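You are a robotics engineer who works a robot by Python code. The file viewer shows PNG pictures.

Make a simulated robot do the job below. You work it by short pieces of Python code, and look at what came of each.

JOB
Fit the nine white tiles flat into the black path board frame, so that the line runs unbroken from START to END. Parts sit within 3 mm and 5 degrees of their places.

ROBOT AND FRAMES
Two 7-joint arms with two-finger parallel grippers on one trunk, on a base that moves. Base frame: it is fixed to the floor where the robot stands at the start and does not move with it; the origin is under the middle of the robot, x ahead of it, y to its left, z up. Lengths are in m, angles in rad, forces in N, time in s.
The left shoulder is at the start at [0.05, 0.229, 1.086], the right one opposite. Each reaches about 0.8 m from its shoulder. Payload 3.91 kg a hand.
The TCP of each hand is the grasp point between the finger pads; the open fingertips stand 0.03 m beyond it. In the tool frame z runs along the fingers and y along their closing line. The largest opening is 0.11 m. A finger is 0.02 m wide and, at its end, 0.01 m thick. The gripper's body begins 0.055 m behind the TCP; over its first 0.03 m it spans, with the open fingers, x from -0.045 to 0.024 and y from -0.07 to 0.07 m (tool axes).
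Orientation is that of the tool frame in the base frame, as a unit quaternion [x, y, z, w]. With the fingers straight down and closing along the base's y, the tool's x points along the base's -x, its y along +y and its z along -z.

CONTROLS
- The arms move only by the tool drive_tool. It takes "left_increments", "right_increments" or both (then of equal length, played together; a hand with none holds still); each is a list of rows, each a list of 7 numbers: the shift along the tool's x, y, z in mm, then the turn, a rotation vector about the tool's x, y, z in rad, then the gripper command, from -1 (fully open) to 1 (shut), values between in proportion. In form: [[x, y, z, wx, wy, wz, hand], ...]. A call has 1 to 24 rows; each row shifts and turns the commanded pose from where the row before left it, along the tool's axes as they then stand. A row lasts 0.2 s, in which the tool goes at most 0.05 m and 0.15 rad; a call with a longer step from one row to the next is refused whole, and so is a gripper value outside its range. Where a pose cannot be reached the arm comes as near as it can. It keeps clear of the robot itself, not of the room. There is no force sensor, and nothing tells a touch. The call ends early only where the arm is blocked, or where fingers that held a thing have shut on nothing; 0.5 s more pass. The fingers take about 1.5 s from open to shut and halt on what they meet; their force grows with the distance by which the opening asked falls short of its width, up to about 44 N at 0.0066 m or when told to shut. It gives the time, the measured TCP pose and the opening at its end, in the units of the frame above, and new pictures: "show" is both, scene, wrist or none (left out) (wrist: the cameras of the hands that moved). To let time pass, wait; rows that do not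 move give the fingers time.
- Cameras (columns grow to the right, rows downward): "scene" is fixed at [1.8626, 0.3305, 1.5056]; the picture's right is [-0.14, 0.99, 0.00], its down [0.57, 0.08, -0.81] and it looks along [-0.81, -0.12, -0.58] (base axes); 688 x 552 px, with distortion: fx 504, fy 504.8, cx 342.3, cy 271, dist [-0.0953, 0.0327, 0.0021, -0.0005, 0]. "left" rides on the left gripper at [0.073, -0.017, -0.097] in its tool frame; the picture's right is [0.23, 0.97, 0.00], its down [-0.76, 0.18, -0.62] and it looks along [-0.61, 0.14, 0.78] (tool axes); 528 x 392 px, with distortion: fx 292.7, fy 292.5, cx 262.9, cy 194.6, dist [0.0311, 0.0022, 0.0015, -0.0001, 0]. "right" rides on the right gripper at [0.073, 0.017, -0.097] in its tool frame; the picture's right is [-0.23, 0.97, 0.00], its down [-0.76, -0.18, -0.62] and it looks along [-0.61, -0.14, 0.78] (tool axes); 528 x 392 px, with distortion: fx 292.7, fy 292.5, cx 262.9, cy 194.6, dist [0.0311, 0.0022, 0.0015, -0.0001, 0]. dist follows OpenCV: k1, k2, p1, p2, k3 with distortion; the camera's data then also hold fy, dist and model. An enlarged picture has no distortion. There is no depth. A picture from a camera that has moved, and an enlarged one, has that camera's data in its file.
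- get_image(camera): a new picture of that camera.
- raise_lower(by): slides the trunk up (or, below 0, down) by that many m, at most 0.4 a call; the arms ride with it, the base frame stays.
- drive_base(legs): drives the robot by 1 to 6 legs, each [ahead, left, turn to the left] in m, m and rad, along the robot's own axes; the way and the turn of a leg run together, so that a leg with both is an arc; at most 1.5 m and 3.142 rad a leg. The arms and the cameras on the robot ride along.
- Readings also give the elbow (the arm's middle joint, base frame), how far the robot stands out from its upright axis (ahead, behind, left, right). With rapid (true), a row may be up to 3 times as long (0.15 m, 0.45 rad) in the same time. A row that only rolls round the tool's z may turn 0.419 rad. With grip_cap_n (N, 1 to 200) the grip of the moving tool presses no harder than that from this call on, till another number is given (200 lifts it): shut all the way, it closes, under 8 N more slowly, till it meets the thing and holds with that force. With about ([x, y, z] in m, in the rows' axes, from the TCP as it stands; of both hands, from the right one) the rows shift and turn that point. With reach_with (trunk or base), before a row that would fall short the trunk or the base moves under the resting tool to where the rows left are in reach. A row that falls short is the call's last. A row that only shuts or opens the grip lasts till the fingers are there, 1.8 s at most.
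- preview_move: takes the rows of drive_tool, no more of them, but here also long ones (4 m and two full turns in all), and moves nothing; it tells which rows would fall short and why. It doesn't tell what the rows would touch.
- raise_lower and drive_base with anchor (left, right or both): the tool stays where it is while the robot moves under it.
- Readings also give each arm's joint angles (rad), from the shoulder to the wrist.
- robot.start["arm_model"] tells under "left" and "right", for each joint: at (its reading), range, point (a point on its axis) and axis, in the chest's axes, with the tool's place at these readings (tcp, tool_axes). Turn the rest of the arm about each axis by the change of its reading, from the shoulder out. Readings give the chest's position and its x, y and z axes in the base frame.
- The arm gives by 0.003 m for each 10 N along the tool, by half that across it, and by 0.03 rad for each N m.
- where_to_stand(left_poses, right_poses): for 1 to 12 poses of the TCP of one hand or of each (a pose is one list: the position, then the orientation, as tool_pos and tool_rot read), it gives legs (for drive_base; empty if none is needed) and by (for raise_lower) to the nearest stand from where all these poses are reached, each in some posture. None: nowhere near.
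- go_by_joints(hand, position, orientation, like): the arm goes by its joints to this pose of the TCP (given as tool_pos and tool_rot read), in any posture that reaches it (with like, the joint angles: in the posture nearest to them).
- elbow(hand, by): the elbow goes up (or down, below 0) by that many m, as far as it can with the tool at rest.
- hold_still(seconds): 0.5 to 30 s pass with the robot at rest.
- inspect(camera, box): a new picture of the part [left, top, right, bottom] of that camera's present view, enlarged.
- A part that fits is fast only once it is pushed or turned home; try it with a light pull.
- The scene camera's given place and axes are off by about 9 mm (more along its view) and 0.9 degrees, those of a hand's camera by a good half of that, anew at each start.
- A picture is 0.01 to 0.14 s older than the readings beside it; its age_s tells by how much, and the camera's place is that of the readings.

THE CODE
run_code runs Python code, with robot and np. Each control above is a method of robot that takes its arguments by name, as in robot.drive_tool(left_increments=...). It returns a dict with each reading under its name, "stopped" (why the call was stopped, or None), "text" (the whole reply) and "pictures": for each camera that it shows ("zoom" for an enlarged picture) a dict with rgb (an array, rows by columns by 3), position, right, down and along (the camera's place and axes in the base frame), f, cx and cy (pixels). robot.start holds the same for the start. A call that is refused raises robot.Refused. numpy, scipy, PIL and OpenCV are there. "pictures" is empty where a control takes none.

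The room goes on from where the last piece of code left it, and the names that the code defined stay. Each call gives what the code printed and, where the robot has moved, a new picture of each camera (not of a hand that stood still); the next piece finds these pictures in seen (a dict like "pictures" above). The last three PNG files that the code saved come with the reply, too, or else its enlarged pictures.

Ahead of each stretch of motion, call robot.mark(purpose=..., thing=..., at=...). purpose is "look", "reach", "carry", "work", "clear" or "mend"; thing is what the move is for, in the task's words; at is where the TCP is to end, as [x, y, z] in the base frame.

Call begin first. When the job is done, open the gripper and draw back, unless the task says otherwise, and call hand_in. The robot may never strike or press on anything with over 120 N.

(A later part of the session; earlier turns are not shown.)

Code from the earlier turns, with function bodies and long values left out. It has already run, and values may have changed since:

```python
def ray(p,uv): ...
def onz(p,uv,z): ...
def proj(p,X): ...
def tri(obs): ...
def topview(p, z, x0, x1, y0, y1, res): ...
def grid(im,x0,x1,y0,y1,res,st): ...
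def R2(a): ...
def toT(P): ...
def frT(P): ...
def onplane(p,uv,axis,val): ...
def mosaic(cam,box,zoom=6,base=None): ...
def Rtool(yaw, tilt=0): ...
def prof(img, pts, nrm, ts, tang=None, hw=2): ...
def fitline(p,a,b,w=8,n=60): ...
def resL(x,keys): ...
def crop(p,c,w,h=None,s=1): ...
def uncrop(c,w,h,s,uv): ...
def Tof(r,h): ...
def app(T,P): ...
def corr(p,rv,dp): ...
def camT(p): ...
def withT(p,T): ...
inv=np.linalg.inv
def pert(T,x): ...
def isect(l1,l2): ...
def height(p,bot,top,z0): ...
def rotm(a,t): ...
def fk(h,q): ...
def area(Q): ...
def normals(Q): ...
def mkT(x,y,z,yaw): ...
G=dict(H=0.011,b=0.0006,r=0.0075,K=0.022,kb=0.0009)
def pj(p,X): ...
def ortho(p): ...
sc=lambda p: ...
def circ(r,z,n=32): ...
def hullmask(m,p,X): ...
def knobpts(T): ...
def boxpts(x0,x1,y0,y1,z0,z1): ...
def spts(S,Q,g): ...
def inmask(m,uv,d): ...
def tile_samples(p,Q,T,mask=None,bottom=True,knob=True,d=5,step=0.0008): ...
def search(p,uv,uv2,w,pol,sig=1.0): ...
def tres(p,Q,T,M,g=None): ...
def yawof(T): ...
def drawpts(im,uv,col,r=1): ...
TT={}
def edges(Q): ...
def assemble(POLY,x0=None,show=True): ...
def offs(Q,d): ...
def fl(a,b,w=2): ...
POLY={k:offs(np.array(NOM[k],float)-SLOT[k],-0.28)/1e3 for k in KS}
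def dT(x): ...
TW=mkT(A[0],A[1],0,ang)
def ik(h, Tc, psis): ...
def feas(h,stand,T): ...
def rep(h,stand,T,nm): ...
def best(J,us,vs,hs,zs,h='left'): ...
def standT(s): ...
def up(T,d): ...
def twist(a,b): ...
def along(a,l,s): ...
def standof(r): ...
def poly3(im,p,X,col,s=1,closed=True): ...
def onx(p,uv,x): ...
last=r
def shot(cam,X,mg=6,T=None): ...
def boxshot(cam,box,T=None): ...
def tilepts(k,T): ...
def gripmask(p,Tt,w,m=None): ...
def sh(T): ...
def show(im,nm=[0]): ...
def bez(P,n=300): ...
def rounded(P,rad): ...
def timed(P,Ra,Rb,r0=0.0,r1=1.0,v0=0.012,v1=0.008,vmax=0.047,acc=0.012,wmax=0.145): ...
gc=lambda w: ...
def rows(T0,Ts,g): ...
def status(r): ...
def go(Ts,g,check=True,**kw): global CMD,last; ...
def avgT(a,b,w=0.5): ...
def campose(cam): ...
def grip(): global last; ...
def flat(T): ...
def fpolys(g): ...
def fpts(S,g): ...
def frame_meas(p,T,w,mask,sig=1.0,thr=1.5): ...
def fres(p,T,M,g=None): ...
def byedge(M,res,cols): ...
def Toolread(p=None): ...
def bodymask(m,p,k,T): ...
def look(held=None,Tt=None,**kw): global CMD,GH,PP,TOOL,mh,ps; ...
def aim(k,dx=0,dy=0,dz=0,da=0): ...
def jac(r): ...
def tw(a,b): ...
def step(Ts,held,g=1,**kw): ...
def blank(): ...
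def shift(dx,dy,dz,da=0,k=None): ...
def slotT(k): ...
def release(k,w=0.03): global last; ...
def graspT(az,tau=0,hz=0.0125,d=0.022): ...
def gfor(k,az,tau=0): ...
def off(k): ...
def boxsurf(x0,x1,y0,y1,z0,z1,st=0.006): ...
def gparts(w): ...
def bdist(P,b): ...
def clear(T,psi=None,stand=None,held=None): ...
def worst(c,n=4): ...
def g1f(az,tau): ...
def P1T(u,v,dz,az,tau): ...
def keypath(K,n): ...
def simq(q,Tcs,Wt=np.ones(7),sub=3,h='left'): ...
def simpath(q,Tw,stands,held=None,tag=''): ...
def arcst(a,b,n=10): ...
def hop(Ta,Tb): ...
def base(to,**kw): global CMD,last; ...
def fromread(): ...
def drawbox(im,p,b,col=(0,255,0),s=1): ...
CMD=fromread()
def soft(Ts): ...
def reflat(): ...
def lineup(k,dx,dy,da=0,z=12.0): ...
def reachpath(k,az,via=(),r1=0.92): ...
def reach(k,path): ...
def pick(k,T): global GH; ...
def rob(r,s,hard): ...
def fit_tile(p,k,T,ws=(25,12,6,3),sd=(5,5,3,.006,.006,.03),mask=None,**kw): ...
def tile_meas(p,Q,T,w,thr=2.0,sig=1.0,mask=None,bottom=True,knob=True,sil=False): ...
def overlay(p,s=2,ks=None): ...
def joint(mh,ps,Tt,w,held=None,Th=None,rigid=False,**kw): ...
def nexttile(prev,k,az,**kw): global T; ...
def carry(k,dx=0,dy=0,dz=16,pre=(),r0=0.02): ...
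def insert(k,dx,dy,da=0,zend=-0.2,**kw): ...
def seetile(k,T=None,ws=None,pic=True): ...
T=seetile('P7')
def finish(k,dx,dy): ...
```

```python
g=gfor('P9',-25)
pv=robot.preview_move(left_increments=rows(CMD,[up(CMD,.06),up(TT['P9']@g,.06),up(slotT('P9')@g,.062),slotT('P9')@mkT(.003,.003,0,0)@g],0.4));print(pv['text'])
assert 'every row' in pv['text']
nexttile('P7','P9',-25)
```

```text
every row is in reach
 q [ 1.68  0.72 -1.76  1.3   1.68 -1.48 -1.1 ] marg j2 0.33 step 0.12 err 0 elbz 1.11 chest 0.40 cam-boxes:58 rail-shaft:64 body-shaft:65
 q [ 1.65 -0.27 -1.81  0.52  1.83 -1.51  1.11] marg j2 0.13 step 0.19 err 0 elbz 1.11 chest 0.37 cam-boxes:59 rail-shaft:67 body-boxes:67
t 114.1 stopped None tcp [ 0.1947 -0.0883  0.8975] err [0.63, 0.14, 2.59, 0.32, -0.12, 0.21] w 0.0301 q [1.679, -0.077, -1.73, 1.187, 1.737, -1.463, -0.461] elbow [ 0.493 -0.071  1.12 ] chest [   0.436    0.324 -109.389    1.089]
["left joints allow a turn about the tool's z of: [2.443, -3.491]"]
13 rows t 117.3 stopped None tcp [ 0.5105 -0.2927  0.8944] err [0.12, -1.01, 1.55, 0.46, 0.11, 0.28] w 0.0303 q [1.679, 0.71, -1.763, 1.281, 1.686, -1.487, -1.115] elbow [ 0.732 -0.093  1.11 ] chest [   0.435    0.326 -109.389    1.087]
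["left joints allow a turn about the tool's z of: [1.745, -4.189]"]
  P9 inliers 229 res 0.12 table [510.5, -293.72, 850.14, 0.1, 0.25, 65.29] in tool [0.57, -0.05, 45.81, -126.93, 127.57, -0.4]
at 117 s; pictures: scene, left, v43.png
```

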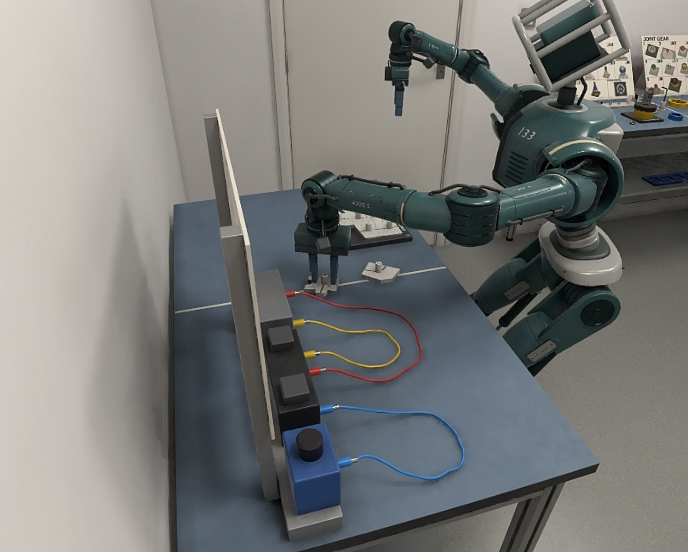

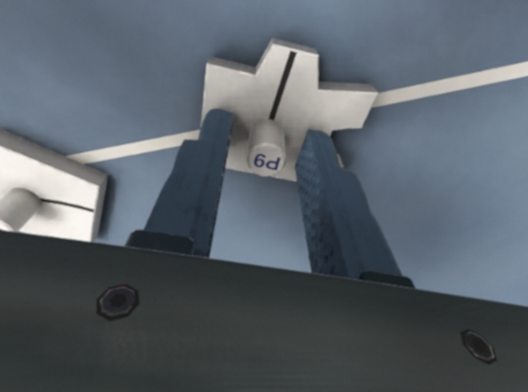

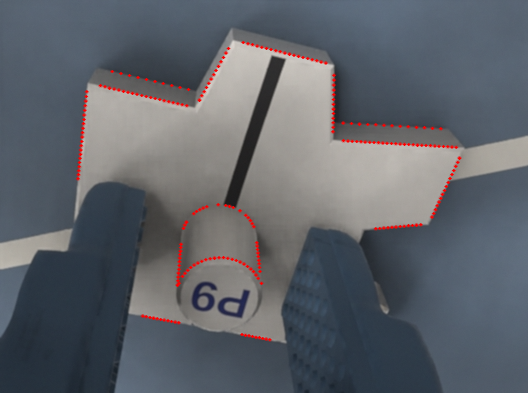

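```python
pick('P9',T);carry('P9',0.1,-0.15,16.5)
```

```text
t 118.1 stopped None tcp [ 0.5106 -0.2928  0.8945] err [0.33, -0.92, 1.45, 0.46, 0.11, 0.28] w 0.0135 q [1.679, 0.71, -1.761, 1.283, 1.686, -1.487, -1.115] elbow [ 0.732 -0.093  1.11 ] chest [   0.435    0.326 -109.389    1.087]
["left joints allow a turn about the tool's z of: [1.745, -4.189]"]
  P9 inliers 225 res 0.09 table [510.25, -293.83, 850.01, 0.1, 0.34, 65.37] in tool [0.38, 0.15, 45.94, -126.85, 127.67, -0.52]
 q [ 1.68 -0.27 -1.8   0.5   1.85 -1.54  1.09] marg j2 0.12 step 0.20 err 0 elbz 1.11 chest 0.36 tile-rail:60 cam-boxes:62 body-boxes:66
19 rows t 122.0 stopped None tcp [ 0.184  -0.1937  0.916 ] err [-1.3, 1.8, 3.58, -0.13, 0.52, 0.18] w 0.0135 q [1.672, -0.279, -1.813, 0.487, 1.868, -1.538, 1.077] elbow [ 0.439 -0.041  1.113] chest [   0.435    0.326 -109.389    1.086]
["left joints allow a turn about the tool's z of: [4.014, -1.92]"]
  fit: hF:204/0.19 hP8:20/0.06 hP4:119/0.07 hP2:11/0.16 hP9:220/0.16 sP6:69/0.06 sP1:142/0.06 sP8:7/0.14 sP4:146/0.09 sP2:131/0.05 sP7:103/0.04 sP9:270/0.12
  tool-cmd [0.83, -0.61, 1.36, -0.22, 0.56, 0.16] read-tool [-2.15, 2.41, 2.21, 0.09, -0.04, 0.02]
   P5 off [0.02, -0.5, 0.0, 0.0, 0.0, 0.22] 
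   P6 off [0.21, 0.1, 0.0, 0.0, 0.0, -0.16] 
   P1 off [0.23, 0.38, 0.0, 0.0, 0.0, -0.22] 
   P8 off [0.31, 0.87, 0.0, 0.0, 0.0, 0.27] 
   P4 off [0.08, -0.55, 0.0, 0.0, 0.0, 0.22] 
   P2 off [0.72, -0.11, 0.0, 0.0, 0.0, -0.4] 
   P7 off [0.28, 1.58, 0.0, 0.0, 0.0, -0.08] 
   P9 off [0.56, -1.37, 14.97, -0.64, 0.17, -0.15] (held)
   by known grip [0.53, -1.44, 15.15, -0.56, 0.22, -0.16]
  in hand [0.31, 0.12, 46.12, -126.86, 127.7, -0.37]
at 122 s; pictures: scene, left, v44.png
```

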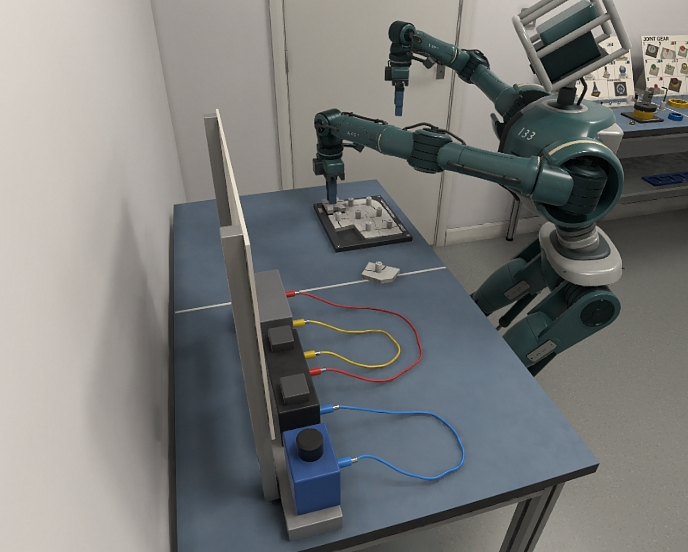

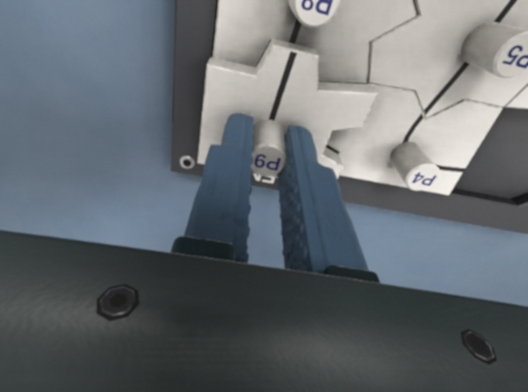

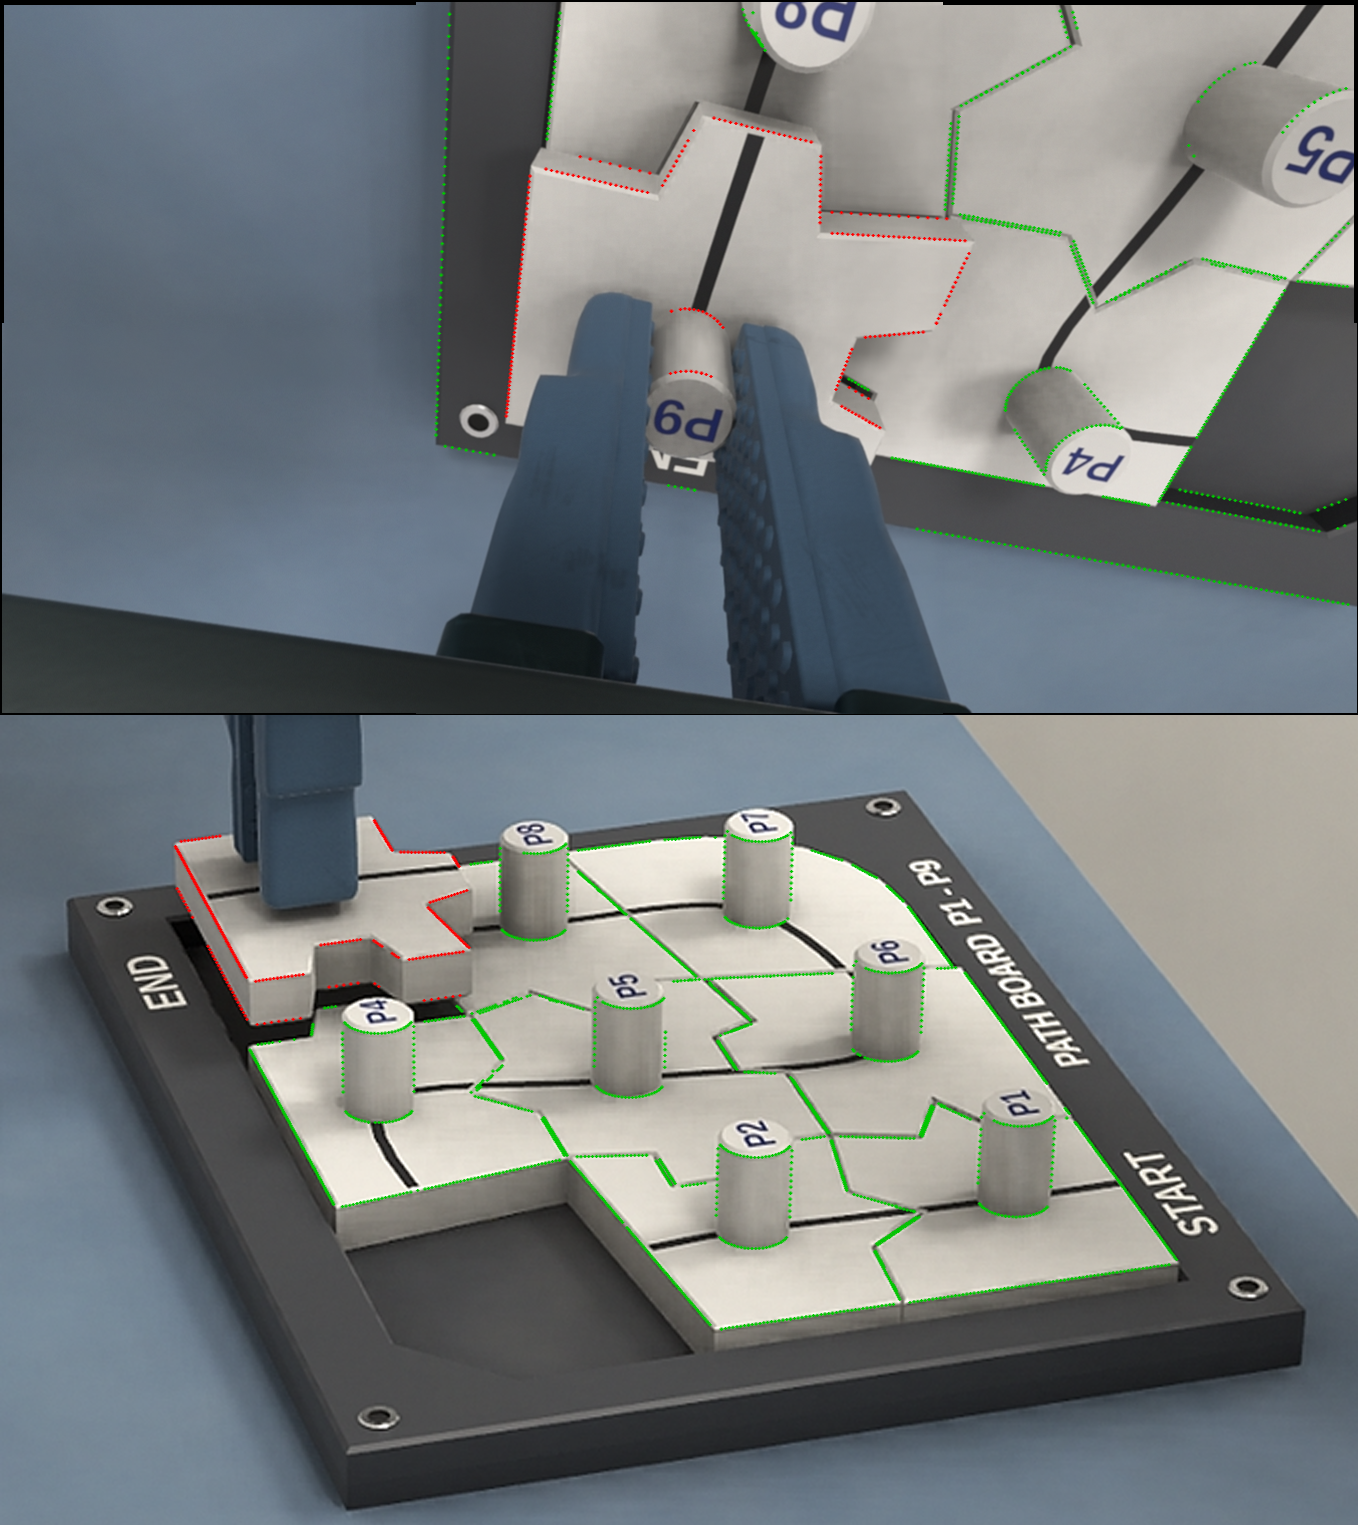

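```python
reflat()
Tg=avgT(shift(0,0,11.8-off('P9')[2]),aim('P9',0.15,0.2,11.8,0.1),0.75)
step([up(Tg,0.001),Tg],'P9',rigid=True,pic=False);blank()
```

```text
2 rows t 122.7 stopped None tcp [ 0.1843 -0.1921  0.913 ] err [0.28, 2.26, 2.07, 0.06, -0.04, -0.05] w 0.0135 q [1.67, -0.271, -1.815, 0.506, 1.861, -1.524, 1.091] elbow [ 0.446 -0.043  1.109] chest [   0.435    0.326 -109.389    1.086]
["left joints allow a turn about the tool's z of: [4.014, -1.92]"]
  fit: hF:201/0.17 hP8:20/0.06 hP4:119/0.07 hP2:8/0.14 hP9:195/0.15 sP6:70/0.06 sP1:142/0.06 sP8:10/0.18 sP4:145/0.11 sP2:131/0.05 sP7:103/0.04 sP9:247/0.11
  tool-cmd [-0.0, 0.15, -0.11, -0.05, 0.14, -0.06] read-tool [0.27, 2.11, 2.18, 0.12, -0.18, 0.01]
   P5 off [0.04, -0.46, 0.0, 0.0, 0.0, 0.25] 
   P6 off [0.16, 0.11, 0.0, 0.0, 0.0, -0.17] 
   P1 off [0.23, 0.38, 0.0, 0.0, 0.0, -0.22] 
   P8 off [0.33, 0.95, 0.0, 0.0, 0.0, 0.24] 
   P4 off [0.09, -0.54, 0.0, 0.0, 0.0, 0.23] 
   P2 off [0.72, -0.1, 0.0, 0.0, 0.0, -0.37] 
   P7 off [0.3, 1.61, 0.0, 0.0, 0.0, 0.01] 
   P9 off [0.07, -0.3, 11.94, -0.27, 0.07, 0.1] (held)
   by known grip [0.06, -0.3, 11.91, -0.3, 0.1, 0.09]
  in hand [0.31, 0.12, 46.12, -126.86, 127.7, -0.37]
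  dq read [-2.  8. -2. 19. -7. 14. 14.] act [-3.1  7.8 -2.1 15.9 -6.2 11.  11.8] err [-0.8 -2.2  0.6 -5.9  1.2 -3.2 -2.4] wrist err [0.03 0.47 0.11]
at 123 s; pictures: scene, left, v45.png
```

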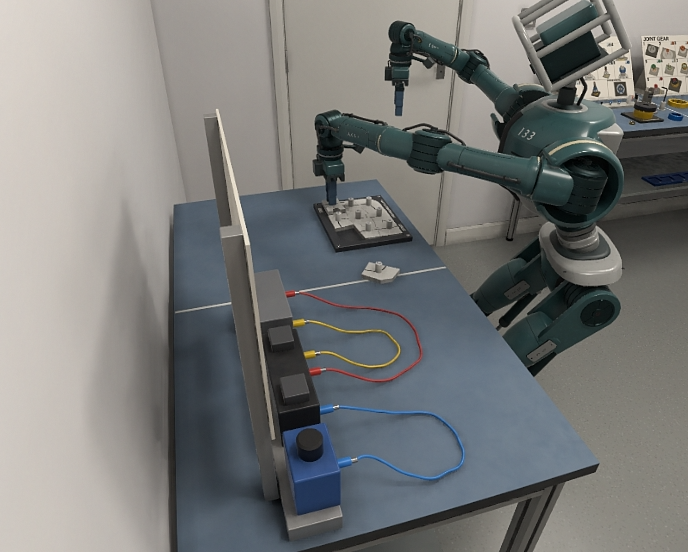

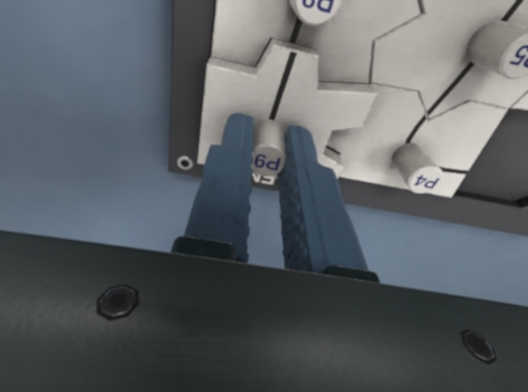

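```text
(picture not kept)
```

```python
o=off('P9');reflat()
step([shift(0.15-o[0],y-o[1],z-o[2]) for y,z in((0.25,11.3),(0.25,9.8),(0.2,8),(0,5.5),(-0.35,2.5),(-0.35,-0.5))],'P9',rigid=True)
```

```text
6 rows t 124.2 stopped None tcp [ 0.1838 -0.1934  0.9009] err [-1.06, 1.64, 1.86, -0.01, 0.04, 0.11] w 0.0135 q [1.644, -0.283, -1.819, 0.483, 1.848, -1.513, 1.079] elbow [ 0.44  -0.042  1.101] chest [   0.435    0.326 -109.383    1.086]
["left joints allow a turn about the tool's z of: [4.014, -1.92]"]
  fit: hF:184/0.14 hP8:22/0.08 hP4:115/0.07 hP9:52/0.05 sP6:70/0.05 sP1:142/0.06 sP8:34/0.17 sP4:125/0.10 sP2:131/0.04 sP7:103/0.03 sP9:95/0.07
  tool-cmd [-0.6, -0.34, -0.75, -0.11, 0.11, 0.07] read-tool [-0.46, 1.98, 2.62, 0.09, -0.07, 0.04]
   P5 off [0.45, -0.07, 0.0, 0.0, 0.0, 0.52] 
   P6 off [0.16, 0.1, 0.0, 0.0, 0.0, -0.16] 
   P1 off [0.23, 0.38, 0.0, 0.0, 0.0, -0.22] 
   P8 off [0.32, 0.83, 0.0, 0.0, 0.0, 0.23] 
   P4 off [-0.22, -0.11, 0.0, 0.0, 0.0, 0.71] 
   P2 off [0.72, -0.09, 0.0, 0.0, 0.0, -0.32] 
   P7 off [0.3, 1.56, 0.0, 0.0, 0.0, -0.01] 
   P9 off [0.43, 0.21, 0.22, -0.37, 0.36, 0.04] (held)
   by known grip [0.4, 0.16, 0.25, -0.41, 0.2, 0.03]
  in hand [0.31, 0.12, 46.12, -126.86, 127.7, -0.37]
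  dq read [-26. -12.  -4. -23. -13.  11. -12.] act [-24.4  -9.9  -2.5 -21.1 -11.9  11.3 -11.1] err [ -1.7  -9.9   0.4 -21.8   1.1  -6.9 -12.3] wrist err [0.7  0.97 0.74]
at 124 s; pictures: scene, left, v46.png
```

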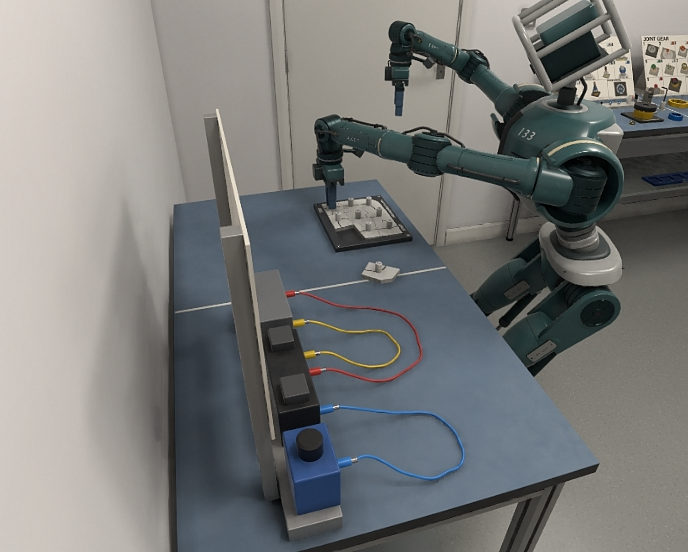

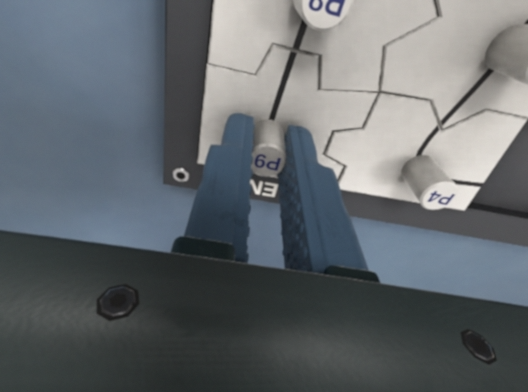

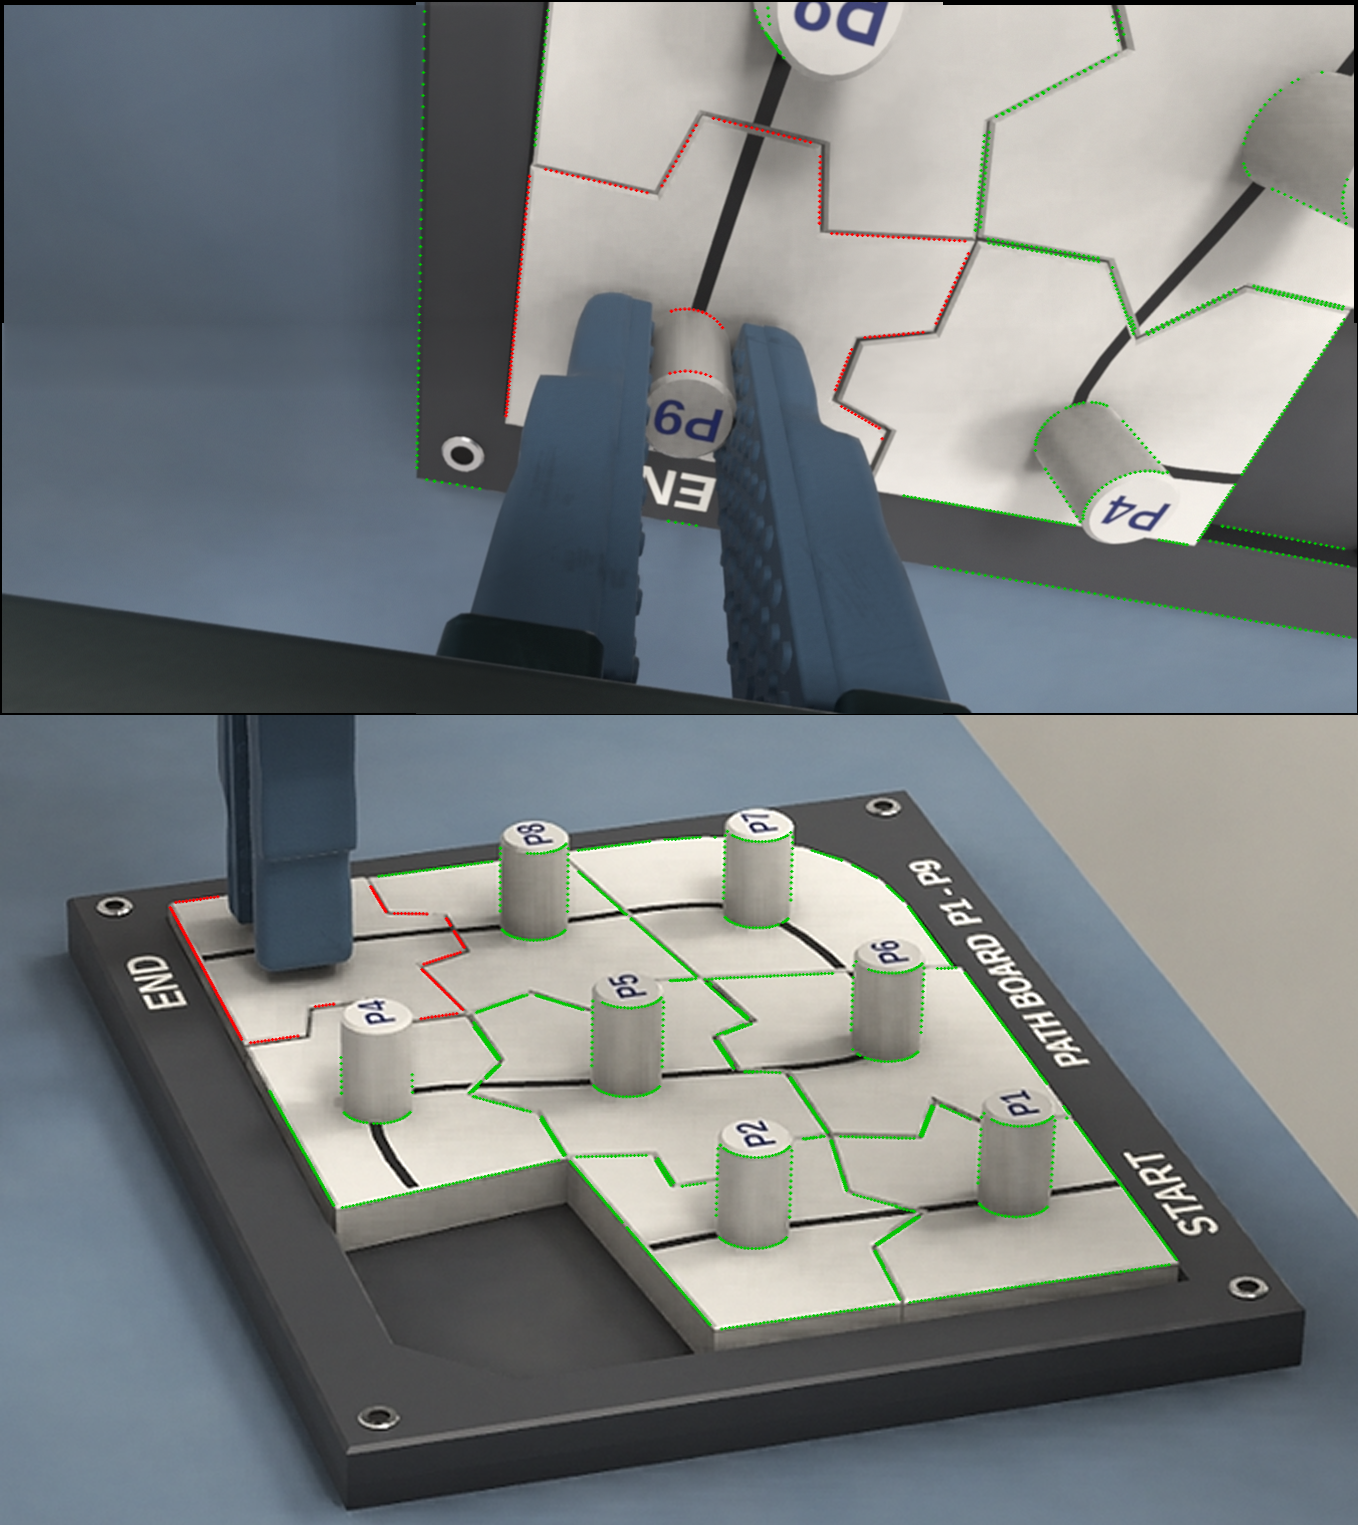

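```python
nexttile('P9','P3',55)
```

```text
q [ 1.8   0.88 -1.86  1.88  1.68 -1.42  0.69] marg j2 0.11 step 0.32 err 0 elbz 1.11 chest 0.36 rail-table:101 box-table:101 body-table:124
 q [ 1.71  0.32 -1.77  1.37  1.73 -1.45 -0.05] marg j6 0.47 step 0.14 err 0 elbz 1.12 chest 0.46 rail-table:107 box-table:107 body-table:130
t 124.8 stopped None tcp [ 0.1818 -0.1935  0.9014] err [-0.62, 0.06, 2.11, 0.13, -0.23, 0.04] w 0.0305 q [1.644, -0.288, -1.819, 0.476, 1.848, -1.515, 1.077] elbow [ 0.436 -0.039  1.102] chest [   0.435    0.326 -109.395    1.086]
["left joints allow a turn about the tool's z of: [4.014, -1.92]"]
12 rows t 127.6 stopped None tcp [ 0.5008 -0.1648  0.8917] err [1.18, 0.45, 4.25, -0.03, -0.32, 0.17] w 0.0305 q [1.799, 0.887, -1.873, 1.887, 1.665, -1.403, 0.698] elbow [ 0.783 -0.068  1.13 ] chest [   0.437    0.325 -109.389    1.087]
["left joints allow a turn about the tool's z of: [3.665, -2.269]"]
  P3 inliers 214 res 0.1 table [500.63, -165.84, 852.88, 0.05, 0.16, -134.43] in tool [0.25, 0.89, 43.07, 14.8, -179.3, -0.15]
at 128 s; pictures: scene, left, v47.png
```

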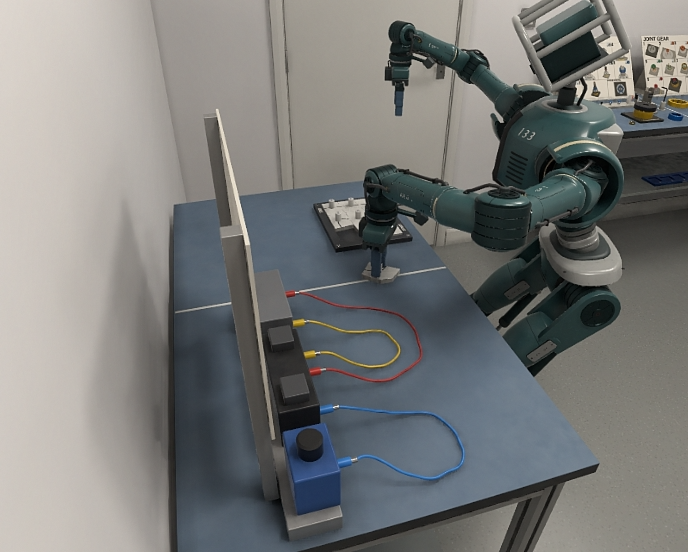

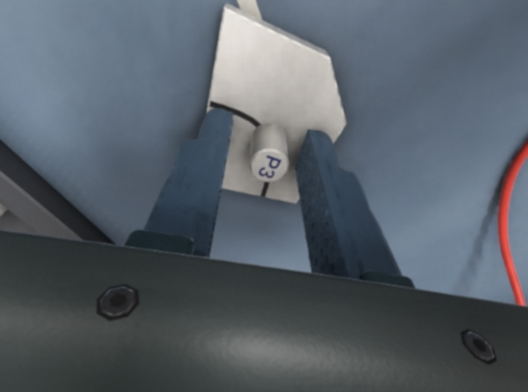

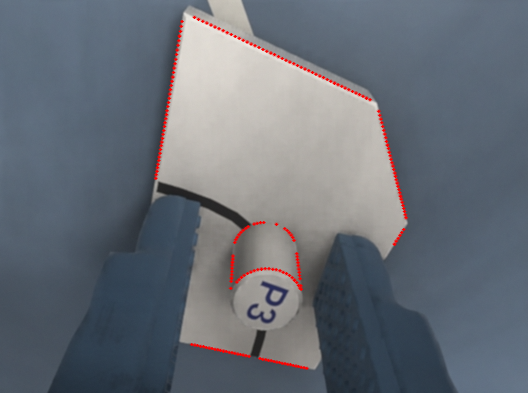

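```python
pick('P3',T);carry('P3',-0.15,0.0,17)
```

```text
t 128.4 stopped None tcp [ 0.5008 -0.1647  0.8918] err [1.28, 0.43, 4.15, -0.03, -0.32, 0.01] w 0.0126 q [1.799, 0.887, -1.873, 1.887, 1.667, -1.405, 0.698] elbow [ 0.783 -0.068  1.13 ] chest [   0.436    0.325 -109.389    1.087]
["left joints allow a turn about the tool's z of: [3.665, -2.269]"]
  P3 inliers 202 res 0.1 table [499.8, -165.46, 852.93, 0.1, 0.21, -134.6] in tool [0.08, -0.01, 43.02, 15.05, -179.23, -0.18]
 q [ 1.74  0.33 -1.76  1.37  1.75 -1.47 -0.04] marg j6 0.47 step 0.14 err 0 elbz 1.13 chest 0.46 rail-table:119 box-table:119 body-table:142
11 rows t 130.8 stopped None tcp [ 0.3271 -0.1876  0.9142] err [2.3, 2.06, 2.96, -0.49, -0.26, 0.02] w 0.0126 q [1.735, 0.335, -1.765, 1.386, 1.74, -1.457, -0.038] elbow [ 0.616 -0.103  1.133] chest [   0.436    0.325 -109.389    1.087]
["left joints allow a turn about the tool's z of: [2.967, -3.142]"]
  fit: hF:41/0.14 hP4:24/0.44 hP2:2/0.20 hP3:189/0.09 sP6:69/0.08 sP1:143/0.05 sP4:72/0.17 sP2:45/0.09 sP7:75/0.03 sP9:93/0.09 sP3:247/0.07
  tool-cmd [1.4, 1.58, 0.86, -0.51, -0.34, -0.12] read-tool [0.91, 0.46, 2.1, 0.02, 0.08, 0.13]
   P5 off [0.54, 0.18, 0.0, 0.0, 0.0, 0.24] 
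   P6 off [0.24, 0.06, 0.0, 0.0, 0.0, -0.23] 
   P1 off [0.21, 0.39, 0.0, 0.0, 0.0, -0.17] 
   P8 off [0.46, 0.94, 0.0, 0.0, 0.0, 0.08] 
   P4 off [-0.43, -0.13, 0.0, 0.0, 0.0, 0.52] 
   P2 off [0.64, 0.09, 0.0, 0.0, 0.0, -0.36] 
   P7 off [0.36, 1.58, 0.0, 0.0, 0.0, 0.04] 
   P9 off [0.28, 0.2, 0.0, 0.0, 0.0, 0.05] 
   P3 off [-1.58, 1.75, 16.28, 0.58, -0.23, 0.01] (held)
   by known grip [-1.6, 1.75, 16.14, 0.56, -0.25, 0.12]
  in hand [0.06, -0.01, 42.88, 15.22, -179.19, -0.15]
at 131 s; pictures: scene, left, v48.png
```

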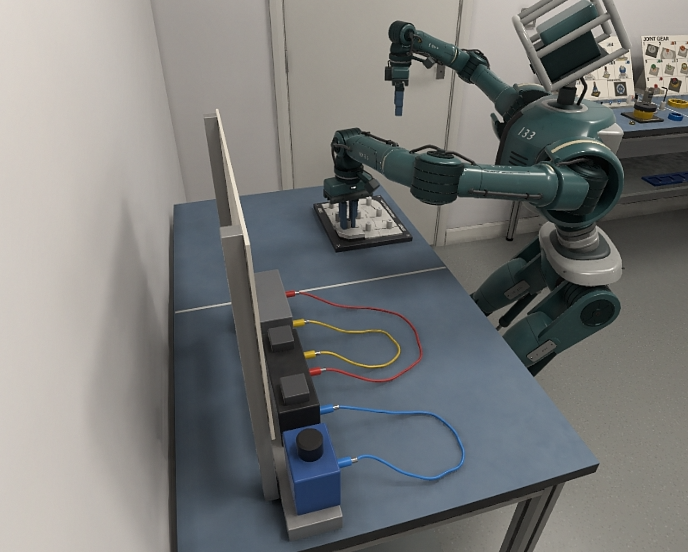

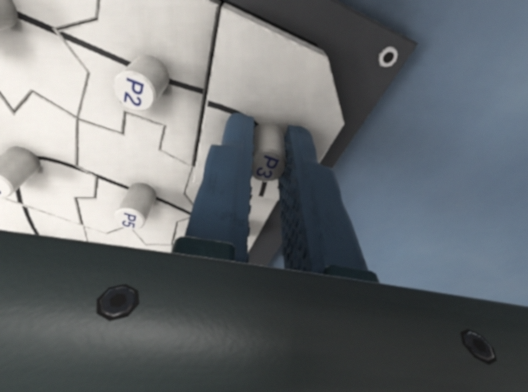

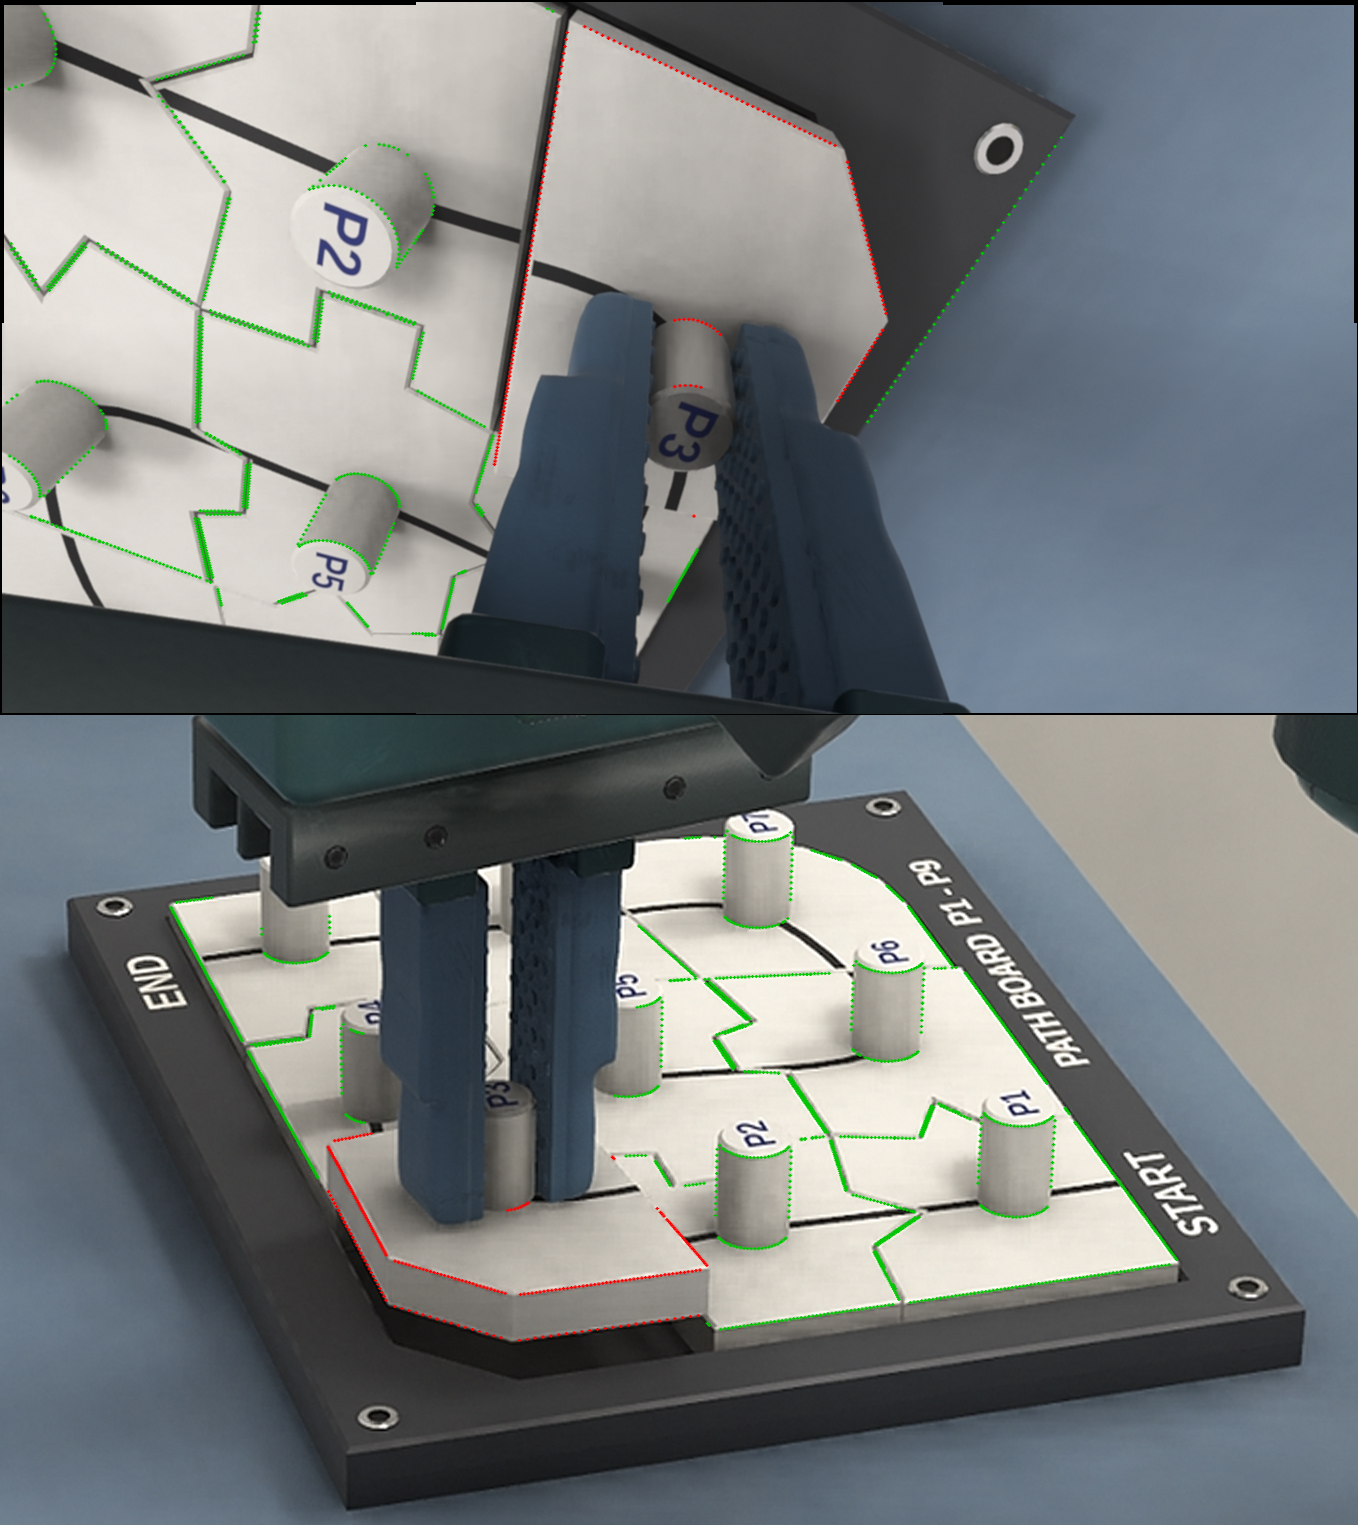

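```python
reflat()
Tg=avgT(shift(0,0,11.8-off('P3')[2]),aim('P3',-0.15,0.0,11.8,0),0.8)
step([up(Tg,0.001),Tg],'P3',rigid=True,pic=False)
o=off('P3')
if abs(o[:2]).max()<1.3 and abs(o[3:]).max()<0.7: insert('P3',-0.2,0.0,zend=-0.6)
else: blank()
```

```text
2 rows t 131.5 stopped None tcp [ 0.3243 -0.1852  0.9096] err [-0.33, -1.11, 2.23, 0.14, -0.02, 0.13] w 0.0126 q [1.724, 0.328, -1.765, 1.382, 1.74, -1.454, -0.035] elbow [ 0.613 -0.104  1.129] chest [   0.436    0.325 -109.389    1.087]
["left joints allow a turn about the tool's z of: [2.967, -3.142]"]
  fit: hF:44/0.20 hP4:26/0.40 hP3:189/0.10 sP6:67/0.11 sP1:142/0.05 sP4:83/0.12 sP2:42/0.10 sP7:69/0.03 sP9:91/0.09 sP3:243/0.08
  tool-cmd [-0.78, -2.03, 0.73, -0.0, 0.05, 0.04] read-tool [0.45, 0.92, 1.5, 0.14, -0.06, 0.09]
   P5 off [0.54, 0.14, 0.0, 0.0, 0.0, 0.25] 
   P6 off [0.2, 0.05, 0.0, 0.0, 0.0, -0.19] 
   P1 off [0.25, 0.31, 0.0, 0.0, 0.0, -0.23] 
   P8 off [0.31, 0.94, 0.0, 0.0, 0.0, 0.13] 
   P4 off [-0.45, -0.13, 0.0, 0.0, 0.0, 0.7] 
   P2 off [0.67, -0.19, 0.0, 0.0, 0.0, -0.12] 
   P7 off [0.32, 1.57, 0.0, 0.0, 0.0, 0.04] 
   P9 off [0.28, 0.2, 0.0, 0.0, 0.0, 0.06] 
   P3 off [0.69, -1.46, 10.93, 0.08, -0.1, -0.05] (held)
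   by known grip [0.65, -1.53, 11.07, 0.11, -0.0, -0.04]
  in hand [0.06, -0.01, 42.88, 15.22, -179.19, -0.15]
  dq read [-11.  -7.   0.  -4.   0.   3.   3.] act [-10.5  -9.1  -1.   -4.4  -0.4   1.2   3.8] err [-0.6 -2.6 -0.6  3.7 -0.7  1.1  5.6] wrist err [ 1.26 -1.85 -0.73]
at 132 s; pictures: scene, left, v49.png
```

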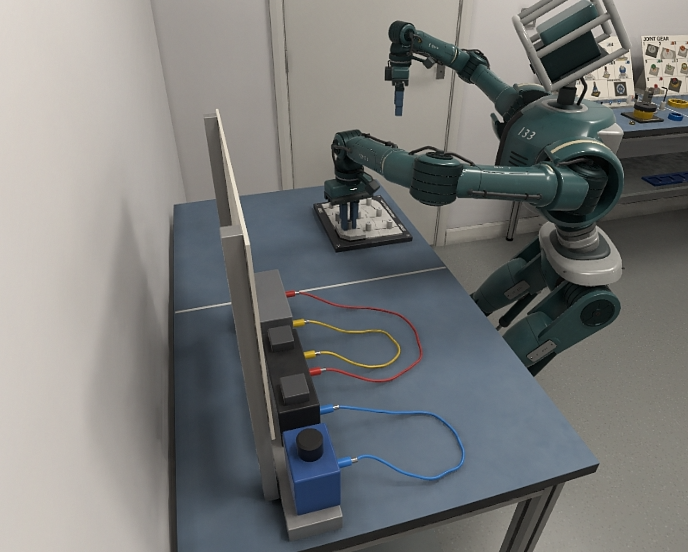

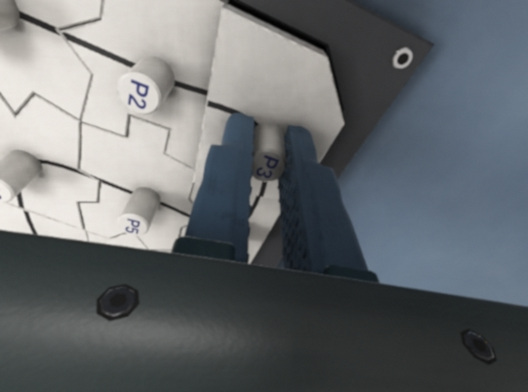

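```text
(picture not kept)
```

```python
o=off('P3');reflat()
step([shift(-0.2-o[0],-0.05-o[1],z-o[2]) for z in(11,10,8,5.5,2.5,-0.6)],'P3',rigid=True)
```

```text
6 rows t 133.0 stopped None tcp [ 0.3251 -0.1856  0.8998] err [0.55, -0.1, -0.37, 0.14, -0.06, 0.09] w 0.0126 q [1.703, 0.328, -1.772, 1.377, 1.724, -1.438, -0.038] elbow [ 0.611 -0.108  1.123] chest [   0.436    0.326 -109.389    1.087]
["left joints allow a turn about the tool's z of: [2.967, -3.142]"]
  fit: hF:42/0.33 hP4:25/0.33 hP2:4/0.29 hP3:98/0.07 sP6:67/0.12 sP1:142/0.05 sP4:97/0.13 sP2:45/0.05 sP7:54/0.03 sP9:60/0.11 sP3:134/0.04
  tool-cmd [-0.45, 0.22, -0.78, -0.04, 0.06, -0.03] read-tool [1.0, -0.31, 0.41, 0.19, -0.12, 0.12]
   P5 off [0.53, 0.14, 0.0, 0.0, 0.0, 0.31] 
   P6 off [0.24, 0.05, 0.0, 0.0, 0.0, -0.16] 
   P1 off [0.26, 0.3, 0.0, 0.0, 0.0, -0.25] 
   P8 off [0.35, 0.98, 0.0, 0.0, 0.0, 0.11] 
   P4 off [-0.44, -0.15, 0.0, 0.0, 0.0, 0.56] 
   P2 off [0.76, -0.23, 0.0, 0.0, 0.0, -0.18] 
   P7 off [0.23, 1.57, 0.0, 0.0, 0.0, 0.03] 
   P9 off [0.91, 0.25, 0.0, 0.0, 0.0, 0.2] 
   P3 off [0.13, 0.28, 0.11, 0.15, 0.1, -0.04] (held)
   by known grip [0.15, 0.27, 0.18, 0.14, 0.07, -0.01]
  in hand [0.06, -0.01, 42.88, 15.22, -179.19, -0.15]
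  dq read [-21.   0.  -7.  -5. -16.  16.  -3.] act [-19.7  -1.5  -6.4  -6.6 -15.4  14.5  -3.3] err [ 1.2 -2.2  0.3 -3.   0.8 -2.2 -0.4] wrist err [0.63 0.19 0.78]
at 133 s; pictures: scene, left, v50.png
```

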